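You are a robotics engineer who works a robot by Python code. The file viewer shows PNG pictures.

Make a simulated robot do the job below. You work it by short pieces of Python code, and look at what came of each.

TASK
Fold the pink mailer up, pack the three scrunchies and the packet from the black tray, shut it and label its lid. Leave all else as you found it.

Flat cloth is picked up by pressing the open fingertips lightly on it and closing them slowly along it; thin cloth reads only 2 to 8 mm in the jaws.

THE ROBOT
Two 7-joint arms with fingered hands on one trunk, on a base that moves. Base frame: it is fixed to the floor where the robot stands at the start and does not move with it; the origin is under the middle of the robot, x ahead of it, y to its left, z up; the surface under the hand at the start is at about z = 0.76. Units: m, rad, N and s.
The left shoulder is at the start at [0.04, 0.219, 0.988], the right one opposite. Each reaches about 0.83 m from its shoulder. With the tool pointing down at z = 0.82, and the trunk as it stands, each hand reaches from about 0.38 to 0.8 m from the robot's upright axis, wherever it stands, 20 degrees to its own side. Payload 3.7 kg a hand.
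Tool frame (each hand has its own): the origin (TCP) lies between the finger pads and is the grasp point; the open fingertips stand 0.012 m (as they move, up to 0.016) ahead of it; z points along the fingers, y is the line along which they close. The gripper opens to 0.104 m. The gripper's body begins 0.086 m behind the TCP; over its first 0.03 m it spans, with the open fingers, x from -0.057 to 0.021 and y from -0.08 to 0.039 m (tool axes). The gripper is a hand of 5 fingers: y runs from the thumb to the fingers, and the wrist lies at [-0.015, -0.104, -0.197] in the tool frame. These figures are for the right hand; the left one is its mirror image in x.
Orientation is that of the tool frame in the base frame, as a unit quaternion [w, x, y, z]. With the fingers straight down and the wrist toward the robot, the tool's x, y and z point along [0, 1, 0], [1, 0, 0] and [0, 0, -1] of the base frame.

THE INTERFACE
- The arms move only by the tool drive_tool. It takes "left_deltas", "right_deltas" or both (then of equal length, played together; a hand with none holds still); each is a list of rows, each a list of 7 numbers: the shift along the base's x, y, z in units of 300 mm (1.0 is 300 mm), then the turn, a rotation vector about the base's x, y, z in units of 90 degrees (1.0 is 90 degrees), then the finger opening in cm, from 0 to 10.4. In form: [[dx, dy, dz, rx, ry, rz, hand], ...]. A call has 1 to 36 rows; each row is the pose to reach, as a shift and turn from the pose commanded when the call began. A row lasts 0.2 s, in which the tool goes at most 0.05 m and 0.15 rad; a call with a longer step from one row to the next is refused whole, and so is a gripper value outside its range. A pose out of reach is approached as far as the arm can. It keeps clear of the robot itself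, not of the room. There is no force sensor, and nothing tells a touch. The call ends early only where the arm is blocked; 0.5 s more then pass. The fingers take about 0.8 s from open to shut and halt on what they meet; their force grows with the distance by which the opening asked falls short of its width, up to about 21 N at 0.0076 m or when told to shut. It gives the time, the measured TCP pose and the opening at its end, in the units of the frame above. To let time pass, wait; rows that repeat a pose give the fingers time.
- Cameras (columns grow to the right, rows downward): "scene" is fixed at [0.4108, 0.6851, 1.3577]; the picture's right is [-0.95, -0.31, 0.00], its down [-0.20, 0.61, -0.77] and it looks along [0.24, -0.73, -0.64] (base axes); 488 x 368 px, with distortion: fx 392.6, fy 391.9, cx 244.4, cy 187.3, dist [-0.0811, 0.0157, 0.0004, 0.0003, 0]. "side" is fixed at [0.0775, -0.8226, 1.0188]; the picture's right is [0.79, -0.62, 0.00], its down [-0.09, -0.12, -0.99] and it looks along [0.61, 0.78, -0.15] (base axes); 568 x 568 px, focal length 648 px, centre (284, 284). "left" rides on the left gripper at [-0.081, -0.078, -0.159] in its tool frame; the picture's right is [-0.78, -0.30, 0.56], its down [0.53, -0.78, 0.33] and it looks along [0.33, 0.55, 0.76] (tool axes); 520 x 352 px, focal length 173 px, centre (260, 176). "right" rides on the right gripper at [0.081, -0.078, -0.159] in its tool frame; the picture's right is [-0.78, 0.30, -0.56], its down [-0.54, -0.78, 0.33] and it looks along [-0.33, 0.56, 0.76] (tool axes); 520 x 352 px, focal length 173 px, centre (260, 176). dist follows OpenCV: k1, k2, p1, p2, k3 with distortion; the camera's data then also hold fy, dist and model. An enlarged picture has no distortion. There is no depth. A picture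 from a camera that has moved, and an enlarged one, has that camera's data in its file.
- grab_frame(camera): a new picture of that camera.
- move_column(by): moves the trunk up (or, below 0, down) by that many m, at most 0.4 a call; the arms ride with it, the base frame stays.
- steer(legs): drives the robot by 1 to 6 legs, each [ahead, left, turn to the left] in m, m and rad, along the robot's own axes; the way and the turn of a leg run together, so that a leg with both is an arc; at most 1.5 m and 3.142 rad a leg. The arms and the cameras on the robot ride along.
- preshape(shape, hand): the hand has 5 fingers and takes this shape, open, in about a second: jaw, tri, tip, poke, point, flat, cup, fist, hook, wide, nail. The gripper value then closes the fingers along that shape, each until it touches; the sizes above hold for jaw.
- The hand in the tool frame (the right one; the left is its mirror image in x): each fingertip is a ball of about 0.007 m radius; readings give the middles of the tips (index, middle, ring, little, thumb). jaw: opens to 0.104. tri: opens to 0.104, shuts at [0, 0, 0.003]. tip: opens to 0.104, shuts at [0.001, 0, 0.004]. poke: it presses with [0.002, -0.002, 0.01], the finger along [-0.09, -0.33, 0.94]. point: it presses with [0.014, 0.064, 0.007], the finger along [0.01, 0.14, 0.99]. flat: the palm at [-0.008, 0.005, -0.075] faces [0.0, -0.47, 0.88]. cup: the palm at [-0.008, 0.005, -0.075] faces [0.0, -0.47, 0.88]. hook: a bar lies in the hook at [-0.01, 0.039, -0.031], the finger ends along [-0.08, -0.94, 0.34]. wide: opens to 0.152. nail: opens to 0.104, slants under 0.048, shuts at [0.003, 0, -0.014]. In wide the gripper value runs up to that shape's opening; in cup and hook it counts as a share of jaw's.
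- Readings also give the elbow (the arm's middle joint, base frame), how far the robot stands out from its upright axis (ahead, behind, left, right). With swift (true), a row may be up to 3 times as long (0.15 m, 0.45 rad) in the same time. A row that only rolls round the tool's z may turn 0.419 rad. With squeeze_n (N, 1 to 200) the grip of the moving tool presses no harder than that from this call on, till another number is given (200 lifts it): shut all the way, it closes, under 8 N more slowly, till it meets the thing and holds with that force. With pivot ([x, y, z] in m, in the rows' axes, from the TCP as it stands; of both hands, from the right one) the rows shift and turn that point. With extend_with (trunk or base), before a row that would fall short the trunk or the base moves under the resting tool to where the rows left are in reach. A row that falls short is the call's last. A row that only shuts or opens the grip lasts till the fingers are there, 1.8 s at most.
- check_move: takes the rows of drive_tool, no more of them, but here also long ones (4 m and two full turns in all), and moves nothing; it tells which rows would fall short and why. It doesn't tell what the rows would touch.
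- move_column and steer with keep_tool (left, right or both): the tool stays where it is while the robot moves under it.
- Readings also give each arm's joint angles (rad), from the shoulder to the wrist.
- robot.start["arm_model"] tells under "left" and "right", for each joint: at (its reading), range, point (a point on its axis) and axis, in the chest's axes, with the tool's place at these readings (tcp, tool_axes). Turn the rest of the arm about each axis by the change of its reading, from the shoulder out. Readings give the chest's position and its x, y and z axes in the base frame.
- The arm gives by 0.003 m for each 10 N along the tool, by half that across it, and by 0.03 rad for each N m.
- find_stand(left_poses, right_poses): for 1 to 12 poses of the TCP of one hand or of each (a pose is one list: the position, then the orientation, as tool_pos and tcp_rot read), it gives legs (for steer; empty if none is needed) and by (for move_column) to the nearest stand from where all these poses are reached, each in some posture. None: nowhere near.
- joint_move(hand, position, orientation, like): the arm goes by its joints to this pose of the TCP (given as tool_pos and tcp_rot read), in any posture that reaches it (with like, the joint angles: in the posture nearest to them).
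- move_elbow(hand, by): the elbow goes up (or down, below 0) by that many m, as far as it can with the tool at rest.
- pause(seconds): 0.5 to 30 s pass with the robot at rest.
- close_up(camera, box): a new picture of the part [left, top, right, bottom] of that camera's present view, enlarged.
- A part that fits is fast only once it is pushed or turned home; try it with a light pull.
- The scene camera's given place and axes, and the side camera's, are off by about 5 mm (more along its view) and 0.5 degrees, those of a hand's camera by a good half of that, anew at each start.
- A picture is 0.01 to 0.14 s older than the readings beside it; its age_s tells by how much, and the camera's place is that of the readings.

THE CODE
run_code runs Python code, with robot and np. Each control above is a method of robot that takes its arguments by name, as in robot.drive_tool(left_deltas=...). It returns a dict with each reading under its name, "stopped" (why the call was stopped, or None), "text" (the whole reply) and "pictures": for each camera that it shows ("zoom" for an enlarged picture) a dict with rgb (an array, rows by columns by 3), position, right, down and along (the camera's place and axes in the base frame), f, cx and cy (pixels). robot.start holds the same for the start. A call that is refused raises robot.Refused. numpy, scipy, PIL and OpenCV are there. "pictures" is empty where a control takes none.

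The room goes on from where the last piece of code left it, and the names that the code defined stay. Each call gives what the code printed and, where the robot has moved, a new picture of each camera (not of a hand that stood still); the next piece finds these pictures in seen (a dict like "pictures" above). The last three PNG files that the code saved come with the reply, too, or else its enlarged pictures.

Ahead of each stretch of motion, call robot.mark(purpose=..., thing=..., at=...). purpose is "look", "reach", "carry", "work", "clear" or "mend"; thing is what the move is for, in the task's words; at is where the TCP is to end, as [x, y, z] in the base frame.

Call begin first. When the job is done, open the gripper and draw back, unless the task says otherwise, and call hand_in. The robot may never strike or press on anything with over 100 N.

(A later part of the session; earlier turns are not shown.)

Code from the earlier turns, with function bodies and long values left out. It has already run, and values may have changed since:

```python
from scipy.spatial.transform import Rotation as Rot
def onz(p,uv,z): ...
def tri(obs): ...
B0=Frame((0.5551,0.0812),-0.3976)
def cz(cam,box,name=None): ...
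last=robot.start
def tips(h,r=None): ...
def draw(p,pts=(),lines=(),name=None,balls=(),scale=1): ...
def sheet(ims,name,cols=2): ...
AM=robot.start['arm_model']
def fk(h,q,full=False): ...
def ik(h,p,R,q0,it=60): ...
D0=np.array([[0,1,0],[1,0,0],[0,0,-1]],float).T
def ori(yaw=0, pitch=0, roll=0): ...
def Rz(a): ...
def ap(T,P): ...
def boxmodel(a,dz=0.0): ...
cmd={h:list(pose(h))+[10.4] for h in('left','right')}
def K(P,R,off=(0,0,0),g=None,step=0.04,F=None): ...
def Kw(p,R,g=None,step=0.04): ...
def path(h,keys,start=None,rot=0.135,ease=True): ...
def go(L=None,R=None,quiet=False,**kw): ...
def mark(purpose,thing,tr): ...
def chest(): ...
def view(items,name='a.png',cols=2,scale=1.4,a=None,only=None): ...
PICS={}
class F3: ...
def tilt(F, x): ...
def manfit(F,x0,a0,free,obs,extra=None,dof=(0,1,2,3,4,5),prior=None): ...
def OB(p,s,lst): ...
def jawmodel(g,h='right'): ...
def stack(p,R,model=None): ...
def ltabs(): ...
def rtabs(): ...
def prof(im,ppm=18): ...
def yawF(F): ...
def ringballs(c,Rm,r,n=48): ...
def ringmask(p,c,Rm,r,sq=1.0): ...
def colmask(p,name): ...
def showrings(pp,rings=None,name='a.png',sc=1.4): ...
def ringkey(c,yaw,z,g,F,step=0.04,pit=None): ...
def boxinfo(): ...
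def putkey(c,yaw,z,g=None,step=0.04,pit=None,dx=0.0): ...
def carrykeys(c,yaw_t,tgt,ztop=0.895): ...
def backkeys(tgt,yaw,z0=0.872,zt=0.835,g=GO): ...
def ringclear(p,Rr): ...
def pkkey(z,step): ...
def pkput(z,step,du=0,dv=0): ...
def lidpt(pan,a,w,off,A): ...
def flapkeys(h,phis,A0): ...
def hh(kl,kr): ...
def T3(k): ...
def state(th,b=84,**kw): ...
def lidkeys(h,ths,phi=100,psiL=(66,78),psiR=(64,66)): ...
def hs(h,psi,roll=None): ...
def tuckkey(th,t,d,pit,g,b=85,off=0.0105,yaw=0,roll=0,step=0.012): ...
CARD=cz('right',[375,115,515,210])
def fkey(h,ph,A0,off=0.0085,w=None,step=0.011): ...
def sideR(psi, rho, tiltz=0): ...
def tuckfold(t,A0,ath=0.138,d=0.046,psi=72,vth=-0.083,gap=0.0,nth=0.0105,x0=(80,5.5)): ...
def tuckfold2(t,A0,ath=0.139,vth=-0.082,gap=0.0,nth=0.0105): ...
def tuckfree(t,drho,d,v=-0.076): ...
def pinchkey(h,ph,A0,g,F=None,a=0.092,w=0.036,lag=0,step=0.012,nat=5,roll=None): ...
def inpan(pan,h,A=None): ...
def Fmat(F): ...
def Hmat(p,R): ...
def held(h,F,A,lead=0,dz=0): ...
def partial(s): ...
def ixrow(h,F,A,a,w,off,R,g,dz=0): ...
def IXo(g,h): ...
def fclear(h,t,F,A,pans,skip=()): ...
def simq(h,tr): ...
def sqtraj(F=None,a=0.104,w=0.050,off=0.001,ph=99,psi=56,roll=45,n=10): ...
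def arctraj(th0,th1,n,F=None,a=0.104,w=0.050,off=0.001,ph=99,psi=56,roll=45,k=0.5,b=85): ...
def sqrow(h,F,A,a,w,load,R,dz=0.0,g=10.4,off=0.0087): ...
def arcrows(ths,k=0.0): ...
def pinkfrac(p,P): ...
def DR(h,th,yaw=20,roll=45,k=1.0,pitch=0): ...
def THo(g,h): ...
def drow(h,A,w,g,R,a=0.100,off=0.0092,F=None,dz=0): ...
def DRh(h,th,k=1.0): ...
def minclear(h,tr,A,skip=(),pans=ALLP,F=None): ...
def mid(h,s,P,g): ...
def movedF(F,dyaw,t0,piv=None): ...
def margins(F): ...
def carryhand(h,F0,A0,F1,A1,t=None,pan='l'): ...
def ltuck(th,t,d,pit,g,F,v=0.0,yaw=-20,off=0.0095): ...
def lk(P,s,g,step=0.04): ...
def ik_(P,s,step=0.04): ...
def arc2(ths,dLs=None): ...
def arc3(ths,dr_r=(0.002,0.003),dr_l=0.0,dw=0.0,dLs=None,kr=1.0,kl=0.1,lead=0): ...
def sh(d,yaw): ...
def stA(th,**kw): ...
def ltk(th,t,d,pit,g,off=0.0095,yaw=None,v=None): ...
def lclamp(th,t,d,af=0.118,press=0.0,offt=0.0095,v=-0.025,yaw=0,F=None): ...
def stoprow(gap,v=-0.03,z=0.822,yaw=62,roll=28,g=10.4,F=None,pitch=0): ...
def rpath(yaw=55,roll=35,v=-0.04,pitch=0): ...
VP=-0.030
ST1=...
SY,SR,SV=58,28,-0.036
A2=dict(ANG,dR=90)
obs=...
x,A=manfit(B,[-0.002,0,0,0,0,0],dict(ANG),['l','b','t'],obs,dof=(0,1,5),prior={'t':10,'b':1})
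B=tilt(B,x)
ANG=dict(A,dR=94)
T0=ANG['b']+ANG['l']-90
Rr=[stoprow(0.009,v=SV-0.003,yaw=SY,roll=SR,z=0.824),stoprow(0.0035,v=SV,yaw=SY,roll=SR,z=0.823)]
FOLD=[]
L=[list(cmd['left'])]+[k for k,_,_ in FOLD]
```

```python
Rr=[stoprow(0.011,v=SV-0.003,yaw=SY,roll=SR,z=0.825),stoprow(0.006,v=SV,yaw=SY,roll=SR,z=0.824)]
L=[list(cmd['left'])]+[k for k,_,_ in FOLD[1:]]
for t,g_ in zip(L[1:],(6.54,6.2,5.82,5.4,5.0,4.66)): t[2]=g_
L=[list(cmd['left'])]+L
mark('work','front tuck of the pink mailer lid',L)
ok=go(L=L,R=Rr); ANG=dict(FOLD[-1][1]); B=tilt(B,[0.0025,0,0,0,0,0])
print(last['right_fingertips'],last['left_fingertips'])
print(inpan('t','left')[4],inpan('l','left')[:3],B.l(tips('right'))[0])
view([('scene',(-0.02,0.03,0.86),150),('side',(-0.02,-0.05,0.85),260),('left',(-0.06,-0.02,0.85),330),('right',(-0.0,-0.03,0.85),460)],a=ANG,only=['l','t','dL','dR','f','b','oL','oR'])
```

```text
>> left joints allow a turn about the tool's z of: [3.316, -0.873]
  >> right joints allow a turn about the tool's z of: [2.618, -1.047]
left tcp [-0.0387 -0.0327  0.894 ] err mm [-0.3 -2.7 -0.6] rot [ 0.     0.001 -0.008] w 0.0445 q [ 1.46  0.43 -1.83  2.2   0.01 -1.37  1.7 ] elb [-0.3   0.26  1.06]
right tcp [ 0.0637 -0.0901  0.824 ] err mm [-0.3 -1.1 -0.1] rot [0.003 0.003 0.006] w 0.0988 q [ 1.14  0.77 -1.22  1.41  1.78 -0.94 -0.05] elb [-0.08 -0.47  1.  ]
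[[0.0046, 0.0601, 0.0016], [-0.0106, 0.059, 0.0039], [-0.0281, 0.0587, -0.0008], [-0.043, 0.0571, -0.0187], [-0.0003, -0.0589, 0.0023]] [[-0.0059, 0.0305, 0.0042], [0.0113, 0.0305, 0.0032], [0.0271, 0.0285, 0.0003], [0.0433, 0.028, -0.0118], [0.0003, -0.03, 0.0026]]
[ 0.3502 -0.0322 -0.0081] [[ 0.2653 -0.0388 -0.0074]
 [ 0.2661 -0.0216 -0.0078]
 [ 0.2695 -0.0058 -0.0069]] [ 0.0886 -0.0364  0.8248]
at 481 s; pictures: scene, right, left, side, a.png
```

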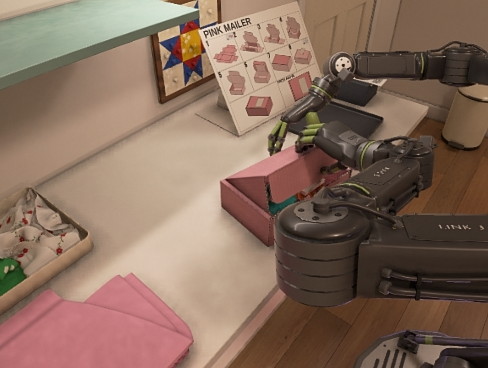

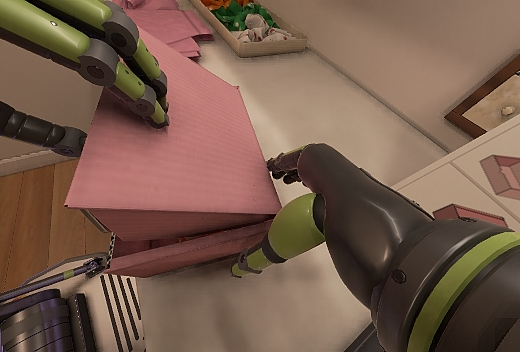

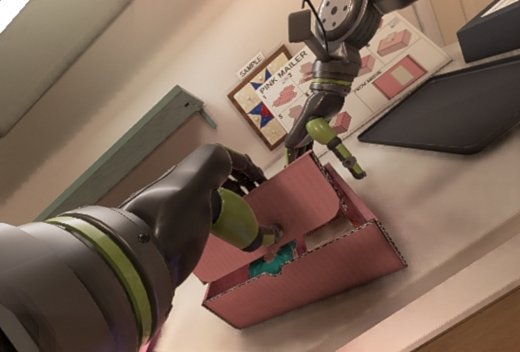

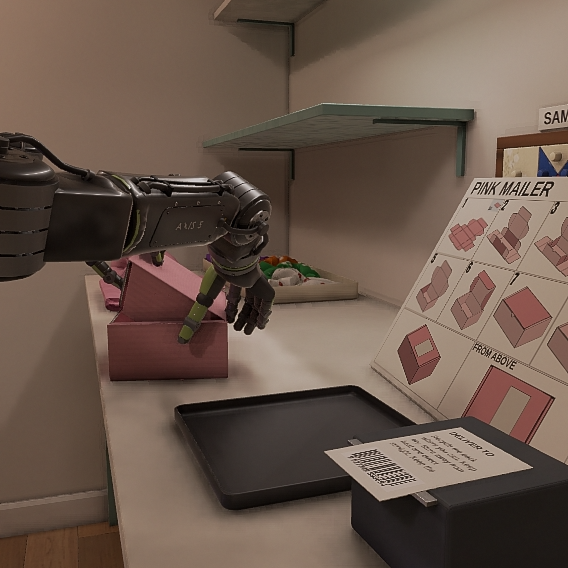

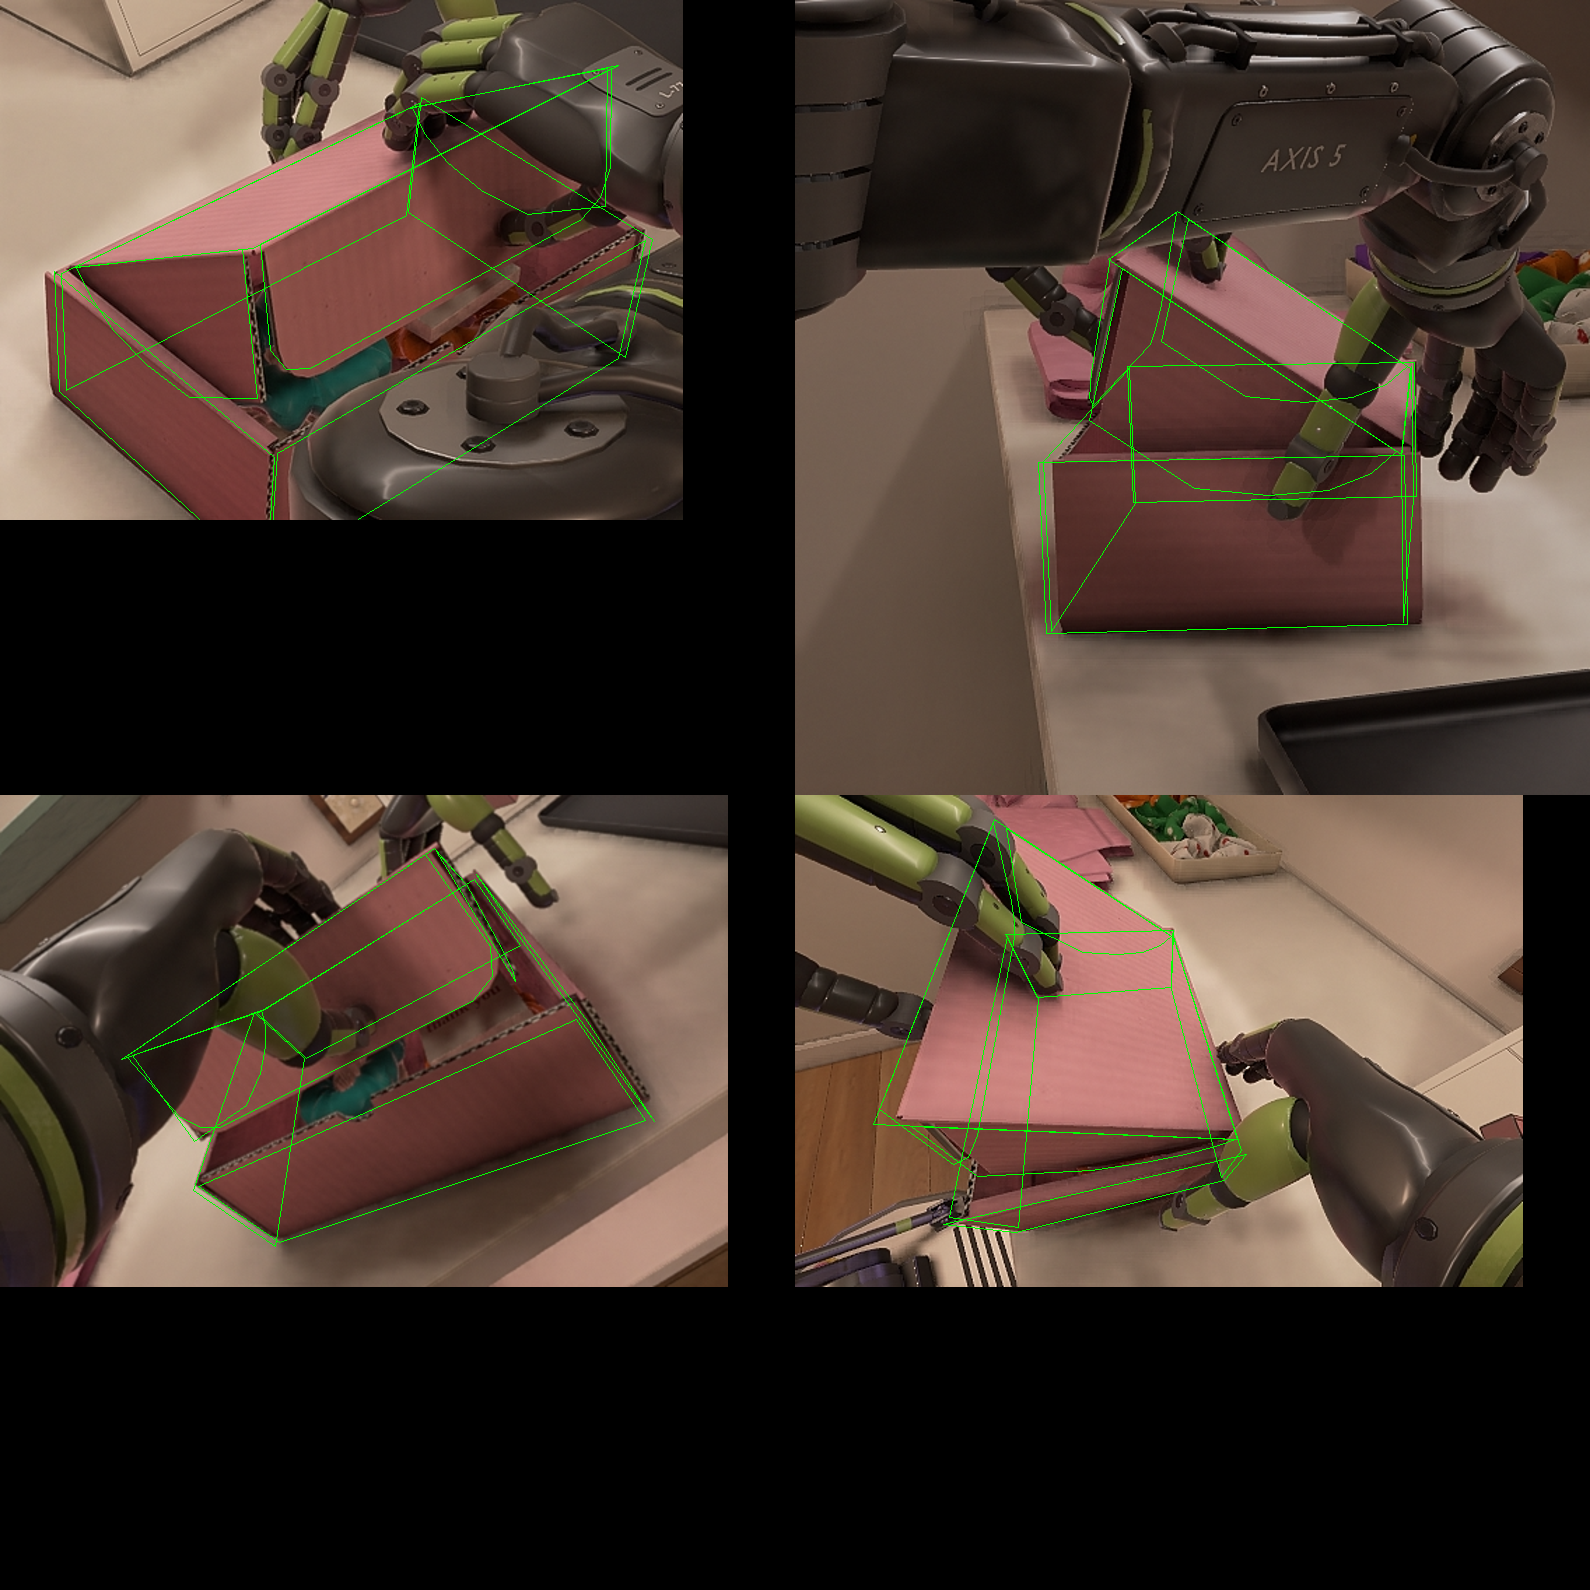

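```python
obs=OB(PICS[1],1.4,[((265,631),'oR',(-.0776,-.1195)),((256,459),'oR',(-.0776,-.195)),((624,622),'oR',(.0776,-.1195)),((318,258),'l',(.300,-.1093)),((299,405),'t',(.369,-.085))])
obs+=OB(PICS[0],1.4,[((247,249),'l',(.300,.1093)),((68,266),'l',(.150,.1093)),((47,274),'oL',(.0776,.195)),((53,390),'oL',(.0776,.1195)),((272,451),'oL',(-.0776,.195)),((642,232),'oR',(-.0776,-.195)),((271,352),'t',(.35,.105)),((312,373),'t',(.369,.085))])
obs+=OB(PICS[2],1.4,[((584,203),'oR',(-.0776,-.195)),((647,305),'oR',(-.0776,-.1195)),((197,386),'oL',(-.0776,.195)),((276,443),'oL',(-.0776,.1195)),((436,52),'l',(.300,-.1093)),((497,152),'t',(.35,-.105)),((478,192),'t',(.369,-.085))])
obs+=OB(PICS[3],1.4,[((103,323),'l',(.300,-.1093)),((439,337),'l',(.150,-.1093)),((376,138),'l',(.150,.1093))])
x,A=manfit(B,[0.004,0,0,0,0,0],dict(ANG),['l','b','t'],obs,dof=(0,1,5),prior={'t':50,'b':3})
B=tilt(B,x); ANG=dict(A); boxinfo(); T0=ANG['b']+ANG['l']-90; print(T0,inpan('t','left')[4],inpan('l','left')[:3],B.l(tips('right'))[0])
for th in(T0,60,62,64,66,68):
    A=stA(th); M=boxmodel(A); t=carryhand('left',B,ANG,B,A)
    print(round(th,1),'tip',np.round(ap(M['t'][0],[0.369,0,0]),4),'thumb',np.round(ap(M['l'][0],inpan('l','left')[4]),4))
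view([('scene',(-0.05,0.06,0.86),100),('side',(-0.06,-0.10,0.86),120),('left',(-0.06,-0.02,0.85),250),('right',(-0.06,-0.1,0.86),200)],a=ANG,only=['l','t','dL','dR','f','b','oL','oR'])
```

```text
x [0.0053 0.0006 0.     0.     0.     0.9609] {'l': 51.7, 'b': 93.0, 't': 113.1} res mm [ 1.3  1.1  1.8  1.4  2.3  0.6  1.3  1.   1.3  0.5  2.6  0.2  1.8  1.7  0.1 -1.9 -0.2 -0.2 -0.5  0.6 -0.1 -0.3  1.1 -0.1  0.5 -1.3 -2.7  3.2 -0.6
  3.1 -0.6  2.1  1.   1.6 -0.9 -0.2 -3.1 -1.6 -2.1  4.8 -2.6  1.5  4.9  2.6  1.7  4.1]
box [-0.0033 -0.0631  0.7615] -9.9 margins [0.013, 0.067]
54.77243258153459 [ 0.3504 -0.0316 -0.0092] [[ 0.267  -0.0391 -0.0064]
 [ 0.2676 -0.0218 -0.007 ]
 [ 0.2707 -0.006  -0.0063]] [ 0.0827 -0.0384  0.8248]
54.8 tip [-0.0649  0.      0.8545] thumb [-0.0699 -0.0316  0.8746]
60 tip [-0.0661  0.      0.8419] thumb [-0.0729 -0.0316  0.8615]
62 tip [-0.0662  0.      0.8371] thumb [-0.0737 -0.0316  0.8564]
64 tip [-0.0662  0.      0.8322] thumb [-0.0744 -0.0316  0.8513]
66 tip [-0.066   0.      0.8274] thumb [-0.0748 -0.0316  0.8462]
68 tip [-0.0656  0.      0.8226] thumb [-0.0751 -0.0316  0.8411]
at 481 s; pictures: a.png
```

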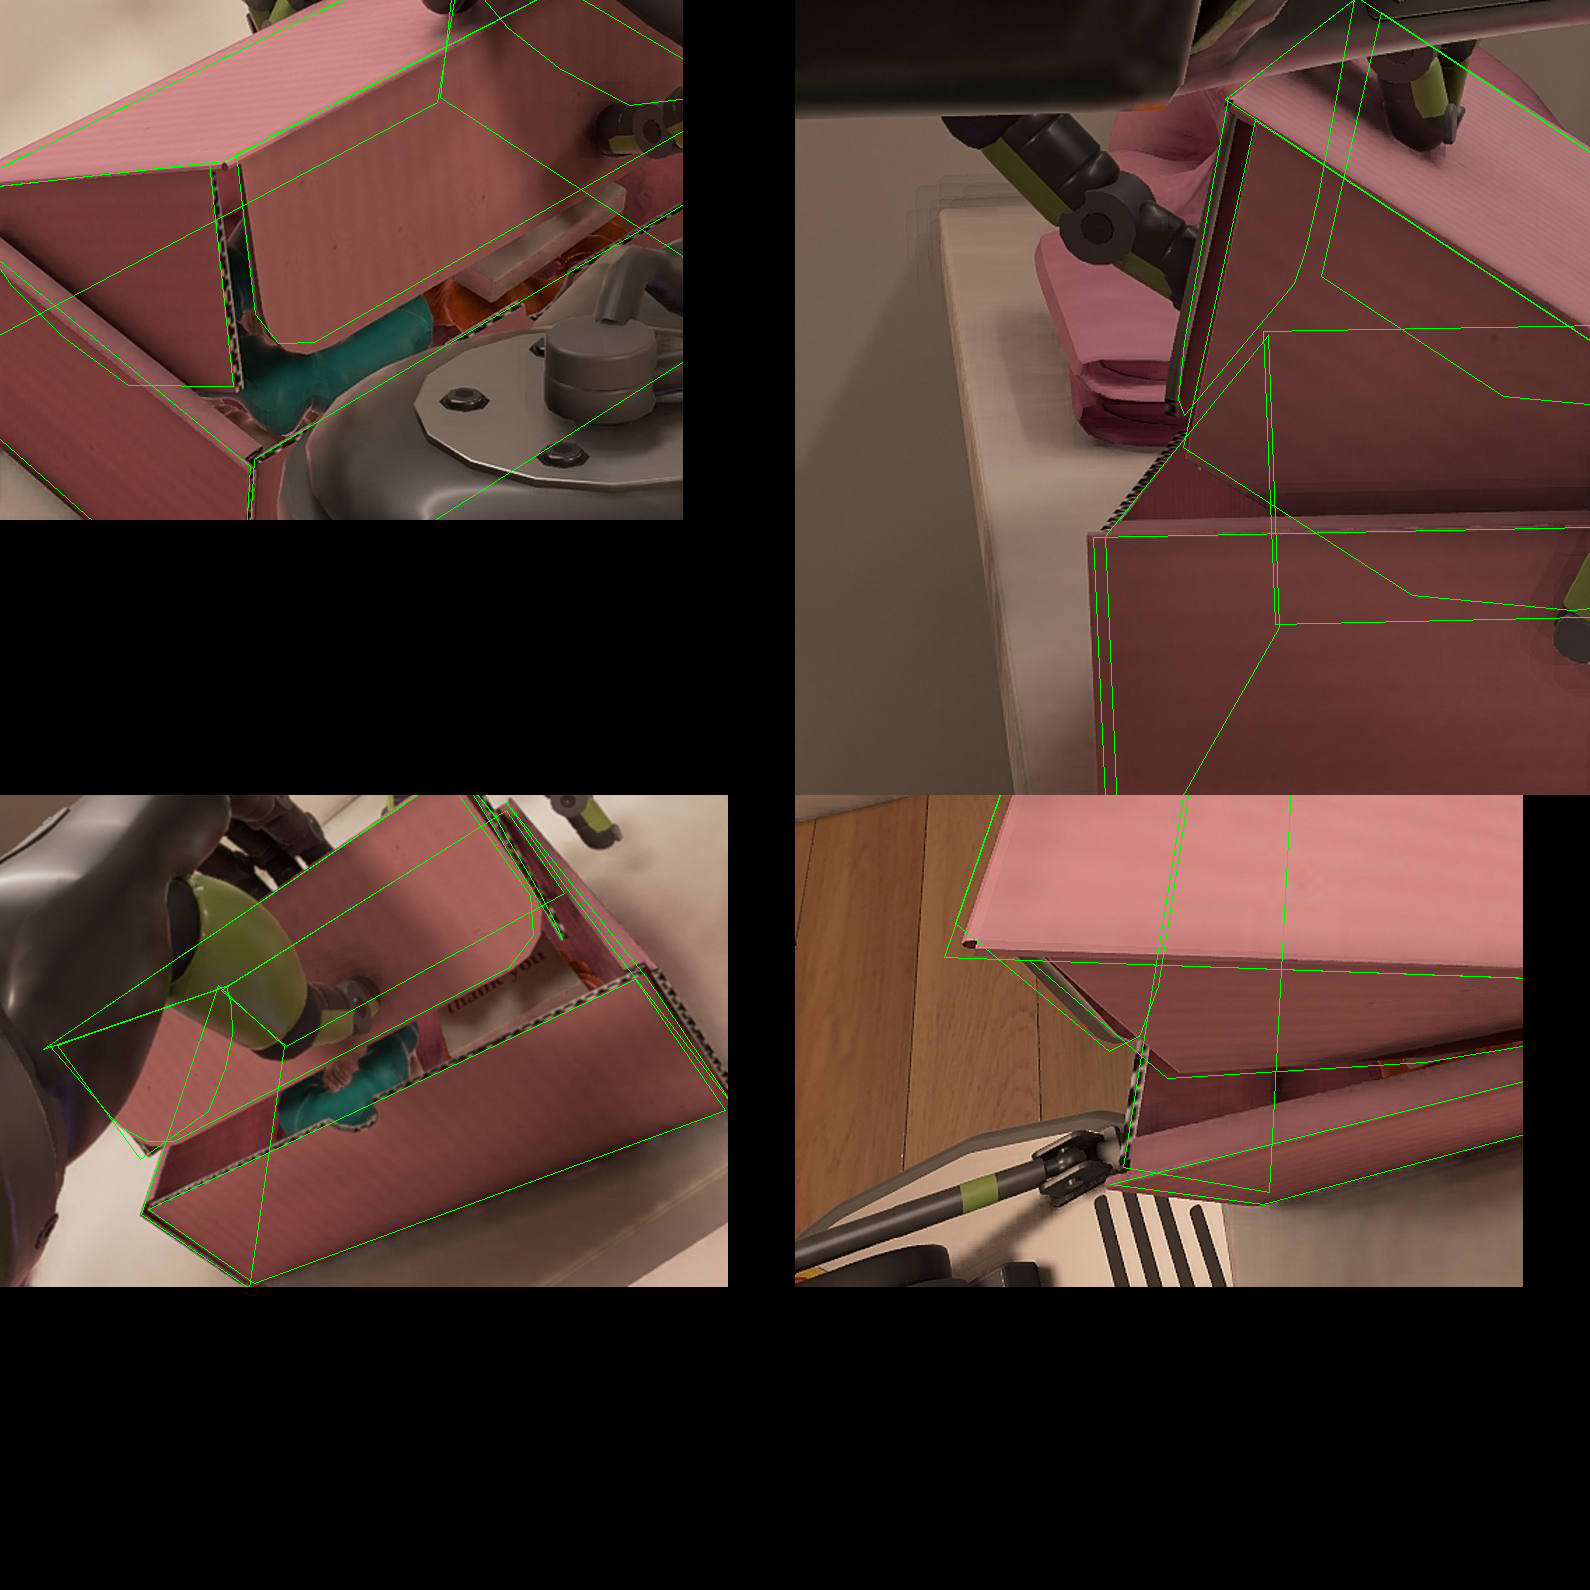

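```python
ths=[56.5,59.5,62.5,64.8,66]
L=[carryhand('left',B,ANG,B,stA(th)) for th in ths]
for t,th in zip(L,ths): t[0]=t[0]+B.R@np.array([0.0005,0,0])
print(fclear('left',L[-1],B,stA(66),['f']))
mark('work','lid of the pink mailer',L)
ok=go(L=L); ANG=stA(66)
print(last['right_fingertips'][0],last['left_fingertips'])
print(inpan('t','left')[4],inpan('l','left')[:3],B.l(tips('left'))[4])
view([('scene',(-0.05,0.06,0.85),110),('side',(-0.03,-0.10,0.84),170),('left',(-0.06,-0.02,0.84),300),('right',(-0.03,-0.1,0.85),300)],a=ANG,only=['l','t','f'])
```

```text
{'f': (1.7, 'th')}
  >> left joints allow a turn about the tool's z of: [3.491, -1.571]
left tcp [-0.0554 -0.0319  0.8704] err mm [-0.1 -2.1 -0. ] rot [-0.002 -0.001 -0.002] w 0.0451 q [ 1.31  0.43 -1.96  2.17 -0.41 -1.44  1.81] elb [-0.31  0.26  1.02]
right tcp [ 0.0546 -0.0914  0.8242] err mm [-0.1 -0.9  0.1] rot [0.005 0.003 0.003] w 0.0965 q [ 1.13  0.76 -1.22  1.4   1.78 -0.93 -0.06] elb [-0.1  -0.47  1.  ]
[0.0048, 0.0599, 0.0018] [[-0.0059, 0.0305, 0.0042], [0.0104, 0.0279, 0.0039], [0.0271, 0.0285, 0.0003], [0.042, 0.0262, -0.0126], [-0.0003, -0.0303, 0.003]]
[ 0.3502 -0.0318 -0.0084] [[ 0.2667 -0.0382 -0.0074]
 [ 0.2676 -0.0219 -0.0052]
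 [ 0.2705 -0.0052 -0.0071]] [-0.0741 -0.0318  0.8463]
at 483 s; pictures: scene, left, side, a.png
```

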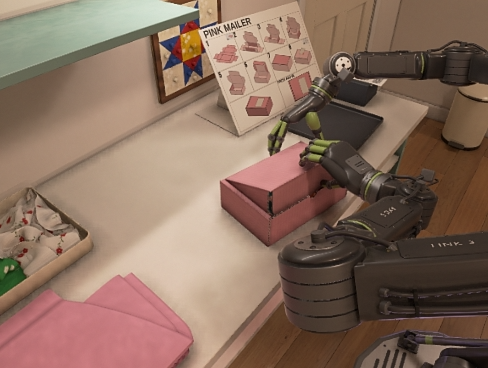

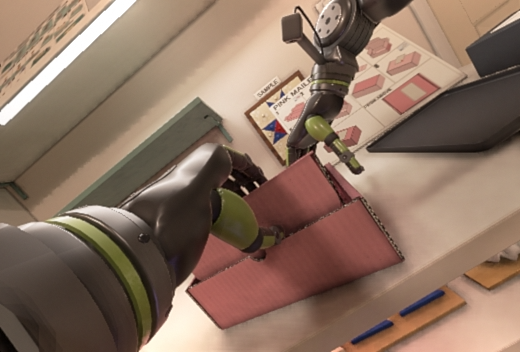

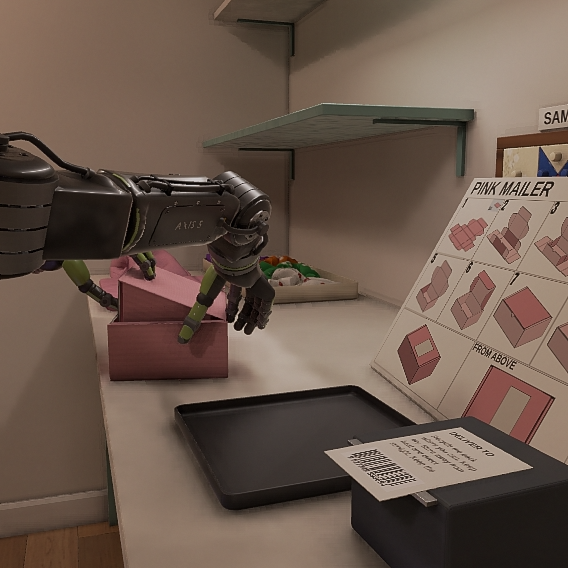

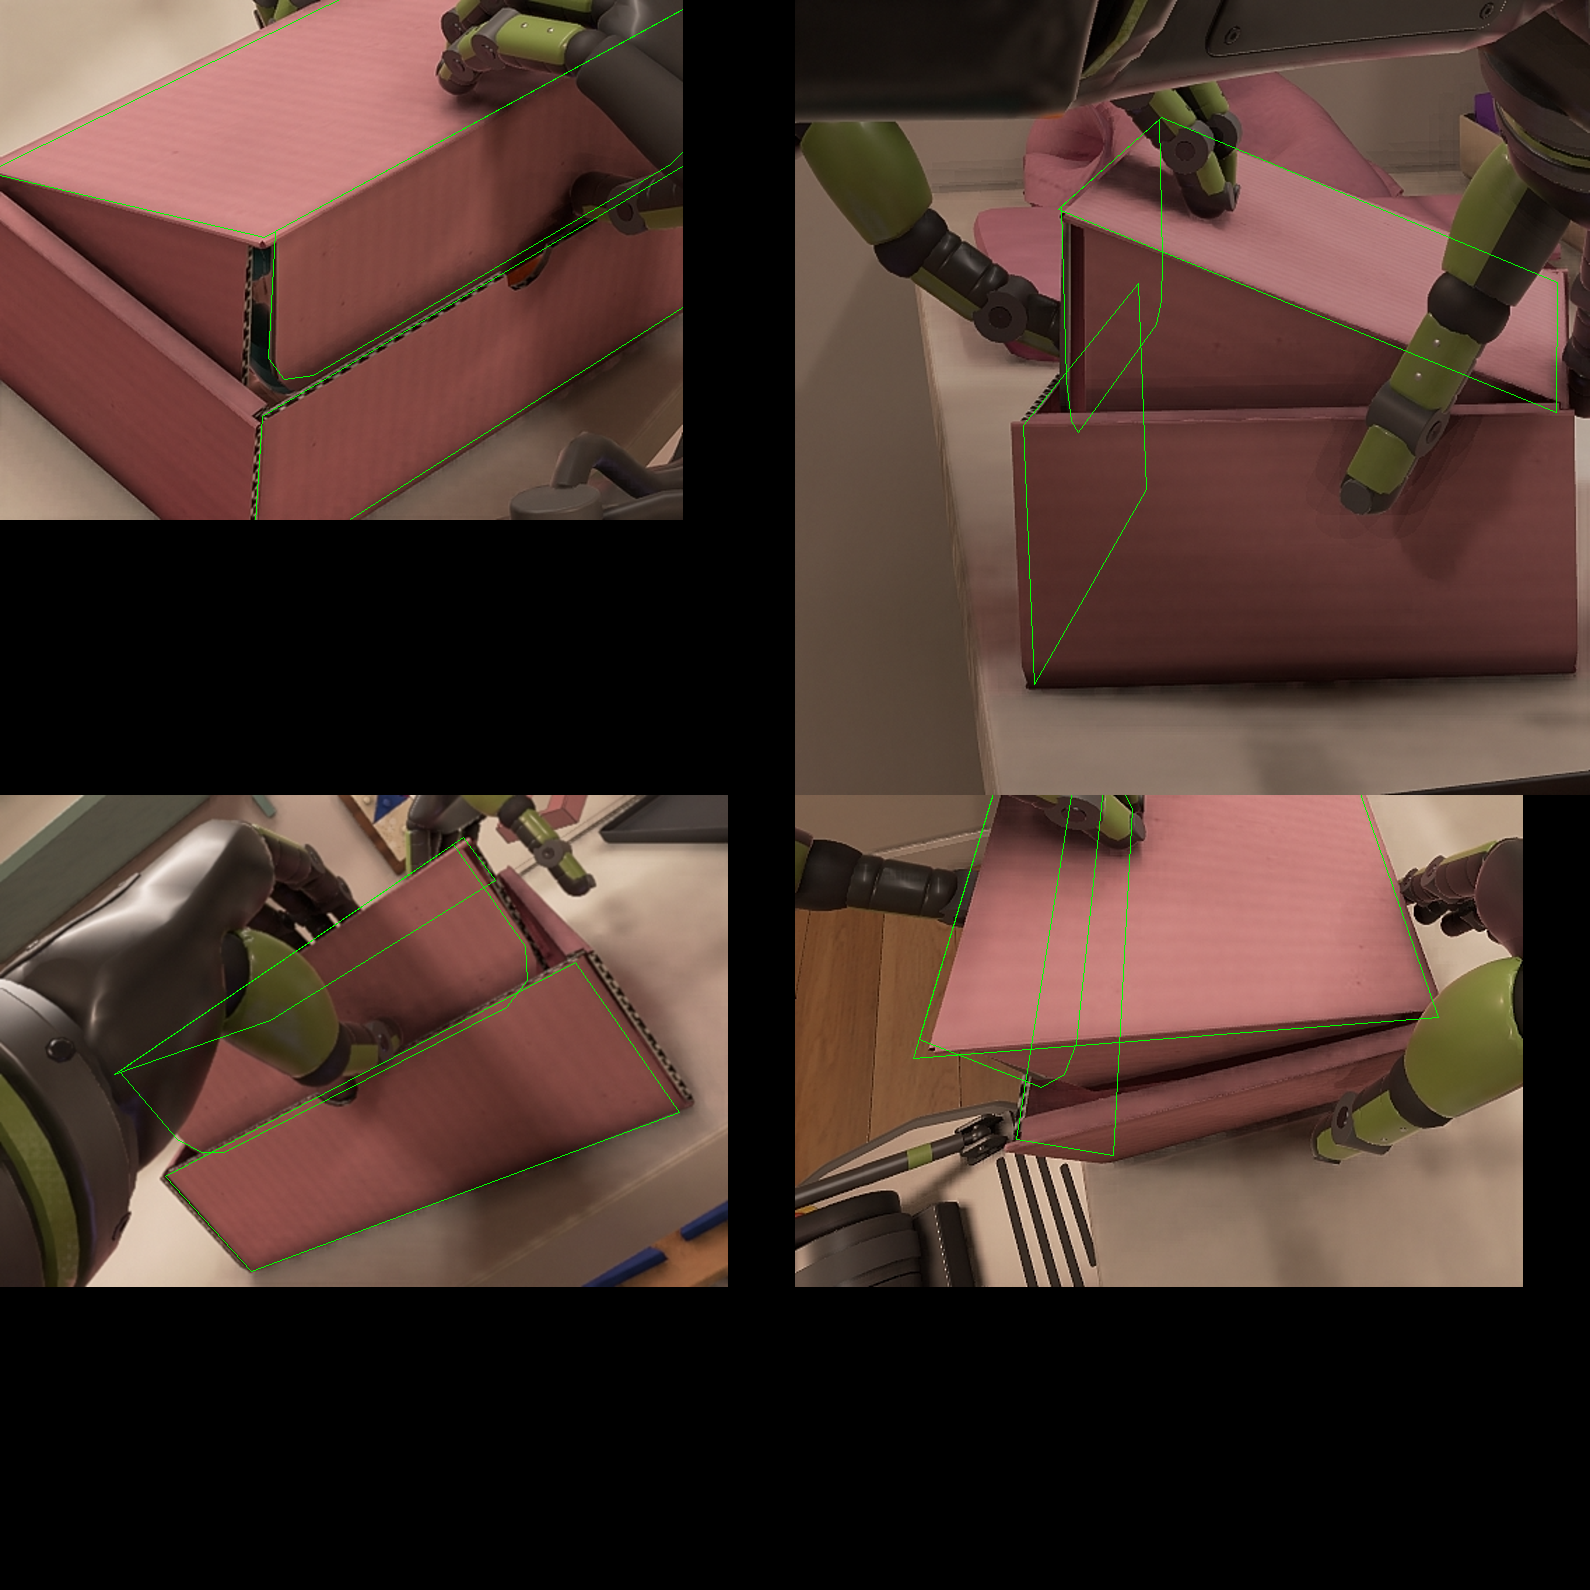

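```python
p1=cz('side',[310,400,568,568]); p2=cz('side',[370,300,568,480]); p3=cz('scene',[325,55,400,112]); 
PL1,PL2,PL3=p1,p2,p3
print(p1['rgb'].shape,p2['rgb'].shape,p3['rgb'].shape,CARD['rgb'].shape)
sheet([draw(p1,scale=1.4),draw(p2,scale=1.4),draw(p3,scale=1.4),draw(CARD,scale=1.4)],'a.png',2)
```

```text
(568, 568, 3) (568, 568, 3) (372, 488, 3) (352, 520, 3)
at 483 s; pictures: a.png
```

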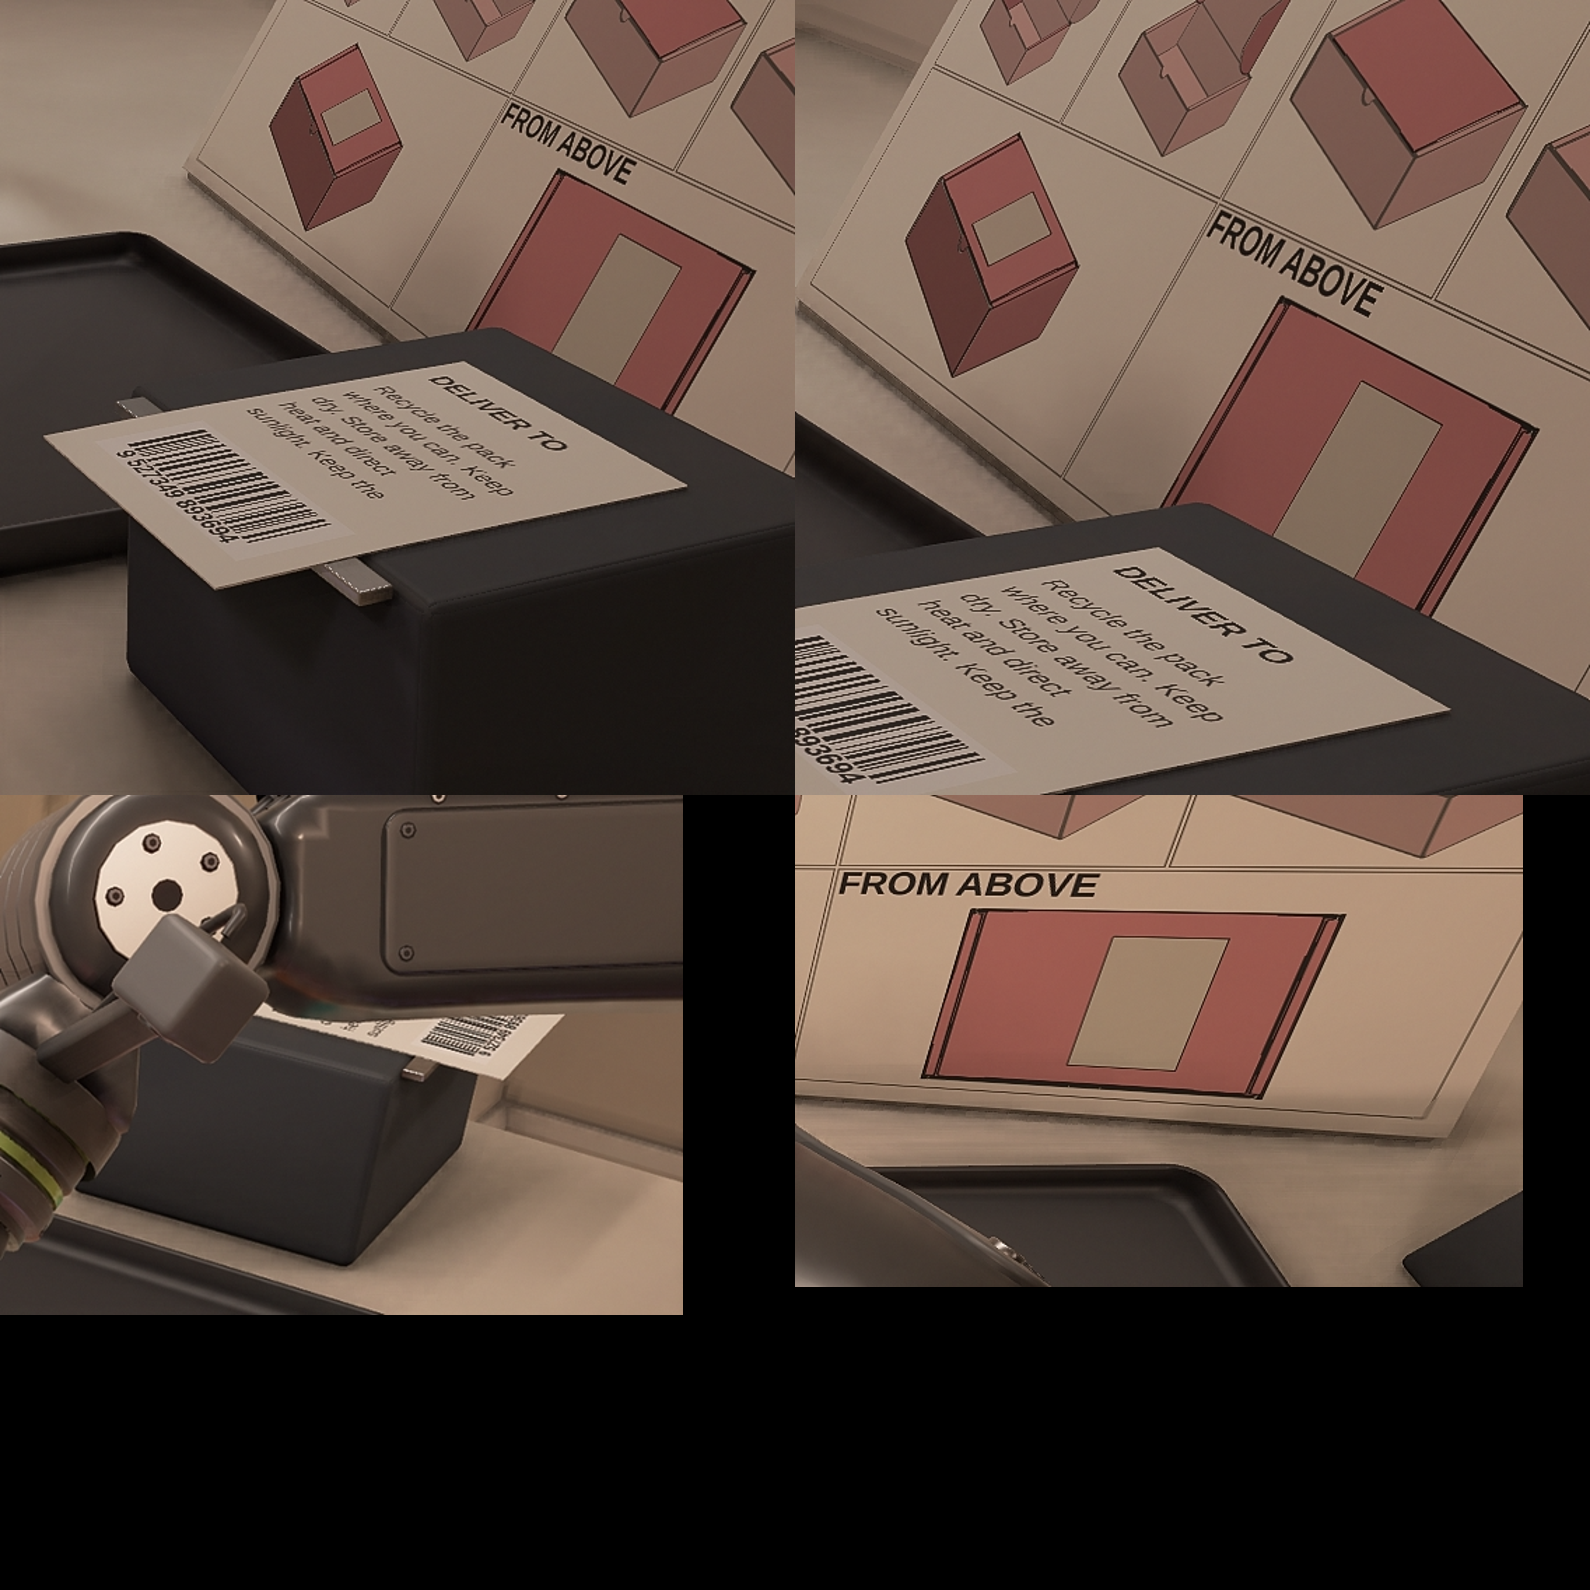

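```python
import cv2
Hh=cv2.getPerspectiveTransform(np.float32([(971,909),(1346,915),(1261,1098),(921,1077)]),np.float32([(.0776,.1215),(.0776,-.1215),(-.0776,-.1215),(-.0776,.1215)]))
LC=cv2.perspectiveTransform(np.float32([[(1114,937),(1230,939),(1175,1071),(1067,1065)]]),Hh)[0]; print(np.round(LC,4),LC.mean(0))
s=1.4
side={'NL':(44,437),'NR':(216,587),'FR':(688,486),'FL':(463,361)}
X,e=tri([(PL1,np.array(side['NL'])/s),(PL3,np.array((503,1080-795))/s)]); print('NL',B0.l(X),e)
X,e=tri([(PL1,np.array(side['NR'])/s),(PL3,np.array((566,1014-795))/s)]); print('NR',B0.l(X),e)
X,e=tri([(PL1,np.array((117,402))/s),(PL3,np.array((421,1074-795))/s)]); print('bar',B0.l(X),e)
for z in(0.833,0.835,0.837,0.839):
    P={k:B0.l(onz(PL1,np.array(v)/s,z)) for k,v in side.items()}
    print(z,{k:np.round(v[:2],4).tolist() for k,v in P.items()},[round(float(np.linalg.norm(P[a]-P[b])),4) for a,b in(('NL','NR'),('FL','FR'),('NL','FL'),('NR','FR'))])
for nm,uv in(('bar near R',(361,595)),('bar far R',(392,589)),('bar near L',(117,402)),('disp NR top',(428,603))):
    print(nm,B0.l(onz(PL1,np.array(uv)/s,0.834)))
print('disp bottom NL',B0.l(onz(PL1,np.array((128,668))/s,0.762)),B0.l(onz(PL3,np.array((348,1265-795))/s,0.762)),'NR',B0.l(onz(PL3,np.array((463,1145-795))/s,0.762)))
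```

```text
[[ 0.0563  0.0171]
 [ 0.0568 -0.0579]
 [-0.0579 -0.0579]
 [-0.0579  0.0173]] [-0.0007 -0.0203]
NL [ 0.0447 -0.6173  0.8343] [0.0007706715564604438, 0.0007706715564605147]
NR [ 0.0549 -0.689   0.832 ] [0.0016524787209052747, 0.0016524787209053246]
bar [ 0.0678 -0.6026  0.8344] [0.0005674644057896724, 0.0005674644057897315]
0.833 {'NL': [0.0466, -0.6133], 'NR': [0.0562, -0.689], 'FR': [0.172, -0.6741], 'FL': [0.1626, -0.5969]} [0.0763, 0.0777, 0.1172, 0.1167]
0.835 {'NL': [0.0451, -0.6177], 'NR': [0.0546, -0.6926], 'FR': [0.1691, -0.6778], 'FL': [0.1599, -0.6015]} [0.0755, 0.0769, 0.1159, 0.1154]
0.837 {'NL': [0.0436, -0.6221], 'NR': [0.0531, -0.6961], 'FR': [0.1663, -0.6816], 'FL': [0.1572, -0.606]} [0.0746, 0.0761, 0.1147, 0.1142]
0.839 {'NL': [0.0422, -0.6265], 'NR': [0.0515, -0.6997], 'FR': [0.1635, -0.6853], 'FL': [0.1545, -0.6106]} [0.0738, 0.0752, 0.1134, 0.113]
bar near R [ 0.0808 -0.7009  0.834 ]
bar far R [ 0.0876 -0.7004  0.834 ]
bar near L [ 0.0689 -0.6009  0.834 ]
disp NR top [ 0.0916 -0.7071  0.834 ]
disp bottom NL [ 0.0751 -0.5948  0.762 ] [ 0.0744 -0.5932  0.762 ] NR [ 0.0867 -0.7087  0.762 ]
at 483 s; pictures: none, as the robot has not moved
```

```python
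DF=F3(B0.R@Rz(7.6),B0.w([0.0497,-0.6553,0]))
ZL=0.835
def lrow(th,thumb,b,af=0.117,off=0.007,v=-0.0295):
    A=dict(ANG,b=b,l=th+90-b); Pf=ap(boxmodel(A)['l'][0],[0.150+af,v,-off]); Pt=np.array([thumb[0],v,thumb[1]])
    dv=Pf-Pt; pit=np.degrees(np.arctan2(dv[2],dv[0])); g_=float((np.hypot(dv[0],dv[2])-0.0147)*100)
    return T3(K(Pt,ori(-1,pit,0),THo(g_,'left'),g=g_)),A,pit
print(np.round(B.l(cmd['left'][0]+cmd['left'][1]@THo(cmd['left'][2],'left')),4),np.round(Rot.from_matrix(B.R.T@cmd['left'][1]@D0.T).as_euler('ZYX',degrees=True),1),cmd['left'][2])
CL=[lrow(66.6,(-0.0825,0.8495),93),lrow(68.5,(-0.092,0.852),93),lrow(72,(-0.100,0.851),92.5),lrow(76.5,(-0.106,0.846),92),lrow(81,(-0.110,0.841),91.2),lrow(85,(-0.112,0.838),90.5),lrow(88,(-0.112,0.836),90),lrow(90,(-0.112,0.834),89.6),lrow(91.3,(-0.112,0.8325),89.5)]
prev=cmd['left']
for k,A,p in CL:
    print(round(A['b']+A['l']-90,1),round(k[2],2),round(p),round(float(Rot.from_matrix(k[1]@prev[1].T).magnitude()),3),fclear('left',k,B,A,['f','l'],('ix','mid'))); prev=k
def labkey(d,pit,g,dz=0,v=0.0,step=0.04,yaw=0):
    return K((d,v,ZL+dz),ori(yaw,pit,0),(0,0,0.0035),g=g,F=DF,step=step)
def lowest(t,h='right'):
    m=jawmodel(t[2],h); W=m[0]@t[1].T+t[0]; Q=B0.l(W); edge=-0.122-0.052*Q[:,1]
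    d=np.where(Q[:,0]>edge,Q[:,2]-0.76,np.hypot(edge-Q[:,0],np.maximum(Q[:,2]-0.76,0)))-m[1]; i=d.argmin(); return round(float(d[i])*1000),m[3][m[2][i]]
for pit in(65,72,78,85):
    print(pit,lowest(T3(labkey(0.011,pit,0))),lowest(T3(labkey(0.011,pit,3))))
for mids in([(48,8,22),(25,35,8)],[(40,20,35),(15,50,25)],[(35,0,10),(0,25,-10)]):
    keys=[Kw(cmd['right'][0]+B.R@np.array([0.012,-0.012,0.004]),cmd['right'][1],g=10.4,step=0.02),Kw(B0.w((0.05,-0.26,0.875)),B0.R@ori(*mids[0]),g=8),Kw(B0.w((0.01,-0.47,0.885)),B0.R@ori(*mids[1]),g=5),labkey(-0.04,72,3.2,dz=0.004)]
    Rr=path('right',keys); Q,E=simq('right',Rr+[T3(labkey(0.011,72,3))]); print(len(Rr),'q6',np.round(Q[:,5],2),'q5',np.round(Q[:,4],2),np.round(Q[-1],2),round(E,4),min(lowest(t)[0] for t in Rr))
```

```text
[-0.0748 -0.0294  0.8463] [ -1.1 -46.5   0.3] 4.66
66.6 4.86 38 0.152 {'f': (5.4, 'th'), 'l': (-1.4, 'ring')}
68.5 5.18 30 0.144 {'f': (12.4, 'th'), 'l': (-0.9, 'ring')}
72.0 5.45 23 0.111 {'f': (17.7, 'th'), 'l': (-0.5, 'ring')}
76.5 5.66 19 0.067 {'f': (20.8, 'th'), 'l': (-0.1, 'ring')}
81.0 5.8 16 0.063 {'f': (23.4, 'th'), 'l': (0.1, 'ring')}
85.0 5.82 12 0.072 {'f': (25.1, 'th'), 'l': (0.4, 'ring')}
88 5.74 8 0.055 {'f': (25.0, 'th'), 'l': (0.6, 'ring')}
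90.0 5.73 7 0.029 {'f': (25.0, 'th'), 'l': (0.6, 'ring')}
91.3 5.72 6 0.016 {'f': (25.0, 'th'), 'l': (0.7, 'ring')}
65 (45, 'wrist') (41, 'th3')
72 (25, 'wrist') (25, 'wrist')
78 (8, 'wrist') (8, 'wrist')
85 (-13, 'wrist') (-13, 'wrist')
15 q6 [-0.96 -0.96 -0.97 -0.92 -0.77 -0.58 -0.36 -0.22 -0.22 -0.27 -0.35 -0.47 -0.61 -0.78 -0.85 -0.81] q5 [1.79 1.81 1.85 1.88 1.9  1.98 2.25 2.86 2.86 2.82 2.74 2.65 2.59 2.51 2.58 2.66] [ 2.97  2.53 -2.51  1.12  2.66 -0.81 -2.05] 0.0566 38
15 q6 [-0.96 -0.92 -0.86 -0.82 -0.7  -0.56 -0.47 -0.45 -0.49 -0.55 -0.59 -0.66 -0.75 -0.85 -0.92 -0.92] q5 [1.79 1.86 1.99 2.16 2.24 2.39 2.64 2.78 2.69 2.6  2.51 2.45 2.4  2.37 2.35 2.28] [ 0.08  0.49  0.84  1.11  2.28 -0.92 -1.88] 0.0 38
17 q6 [-0.96 -0.94 -0.95 -0.97 -0.93 -0.91 -0.9  -0.9  -0.92 -0.97 -0.84 -0.71 -0.71 -0.84 -1.09 -1.31 -1.4  -1.27] q5 [ 1.79  1.7   1.56  1.41  1.25  1.07  0.89  0.69  0.48  0.28 -0.   -0.44 -0.91 -1.28 -1.45 -1.52 -1.56 -1.62] [ 0.49  1.37 -1.42  1.12 -1.62 -1.27  3.  ] 0.0138 38
at 483 s; pictures: none, as the robot has not moved
```

```python
def sols(h,t,n=60,seed=0):
    c,Rc=chest(); rg=np.array(AM[h]['range']); rng=np.random.default_rng(seed); out=[]
    for i in range(n):
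        q=rng.uniform(rg[:,0]*0.7,rg[:,1]*0.7); q,e,er=ik(h,Rc.T@(t[0]-c),Rc.T@t[1],q,120)
        if e<0.001 and er<0.01:
            PP=fk(h,q,True)[2]@Rc.T+c; m=np.min(np.minimum(q-rg[:,0],rg[:,1]-q))
            out.append((np.round(q,2),np.round(B0.l(PP[3]),2),round(float(m),2)))
    out.sort(key=lambda o:(np.sign(o[0][5]),o[1][2])); return out
PICK=T3(labkey(0.011,72,3)); PLACE=T3(K((-0.045,-0.02,0.862),ori(0,72,0),(0,0,0.0035),g=0))
for nm,t in(('pick',PICK),('place',PLACE)):
    print(nm); lastz=None
    for q,e,m in sols('right',t):
        key=(np.sign(q[5]),round(e[2]/0.02),np.sign(q[2]))
        if key!=lastz and m>0.1: print('  ',q,e,m); lastz=key
print(B0.l(chest()[0]))
```

```text
pick
   [ 0.16  0.44  0.96  1.11  2.09 -1.   -1.81] [-0.36 -0.48  0.82] 0.77
   [ 0.39  0.33  1.28  1.11  1.65 -1.25 -1.73] [-0.3  -0.44  0.83] 0.73
   [ 1.12  0.49  2.29  1.11  0.37 -1.89 -2.12] [-0.17 -0.46  0.97] 0.12
   [ 0.23  0.39  1.07  1.11 -1.21  1.08  1.37] [-0.34 -0.47  0.82] 0.79
   [ 0.03  0.53  0.76  1.11 -0.72  0.88  1.2 ] [-0.38 -0.51  0.83] 0.94
   [-0.1   0.68  0.52  1.11 -0.26  0.78  0.97] [-0.41 -0.55  0.86] 1.05
   [-0.14  0.74  0.44  1.11 -0.09  0.77  0.87] [-0.41 -0.56  0.87] 1.01
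   [-0.22  0.88  0.23  1.11  0.33  0.79  0.64] [-0.41 -0.59  0.9 ] 0.94
   [-0.23  0.93  0.15  1.11  0.48  0.82  0.56] [-0.41 -0.6   0.91] 0.92
   [-0.25  1.03 -0.    1.11  0.71  0.87  0.45] [-0.41 -0.62  0.93] 0.91
   [-0.24  1.09 -0.11  1.11  0.85  0.92  0.39] [-0.4  -0.62  0.95] 0.91
   [ 0.23  1.34 -1.06  1.11  1.42  1.21  0.23] [-0.35 -0.64  1.01] 0.8
place
   [ 0.06 -0.06 -0.87  1.69 -1.85 -1.19  1.47] [-0.42 -0.31  0.78] 0.34
   [ 0.14 -0.   -0.97  1.69 -1.75 -1.3   1.45] [-0.39 -0.32  0.79] 0.4
   [ 0.47  0.15 -1.34  1.69 -1.43 -1.69  1.44] [-0.29 -0.34  0.82] 0.32
   [ 0.53  0.16 -1.41  1.69 -1.37 -1.75  1.45] [-0.27 -0.35  0.83] 0.26
   [ 0.52  0.16 -1.4   1.69  1.76  1.74 -1.69] [-0.28 -0.35  0.83] 0.27
[-0.5184 -0.1385  1.0981]
at 483 s; pictures: none, as the robot has not moved
```

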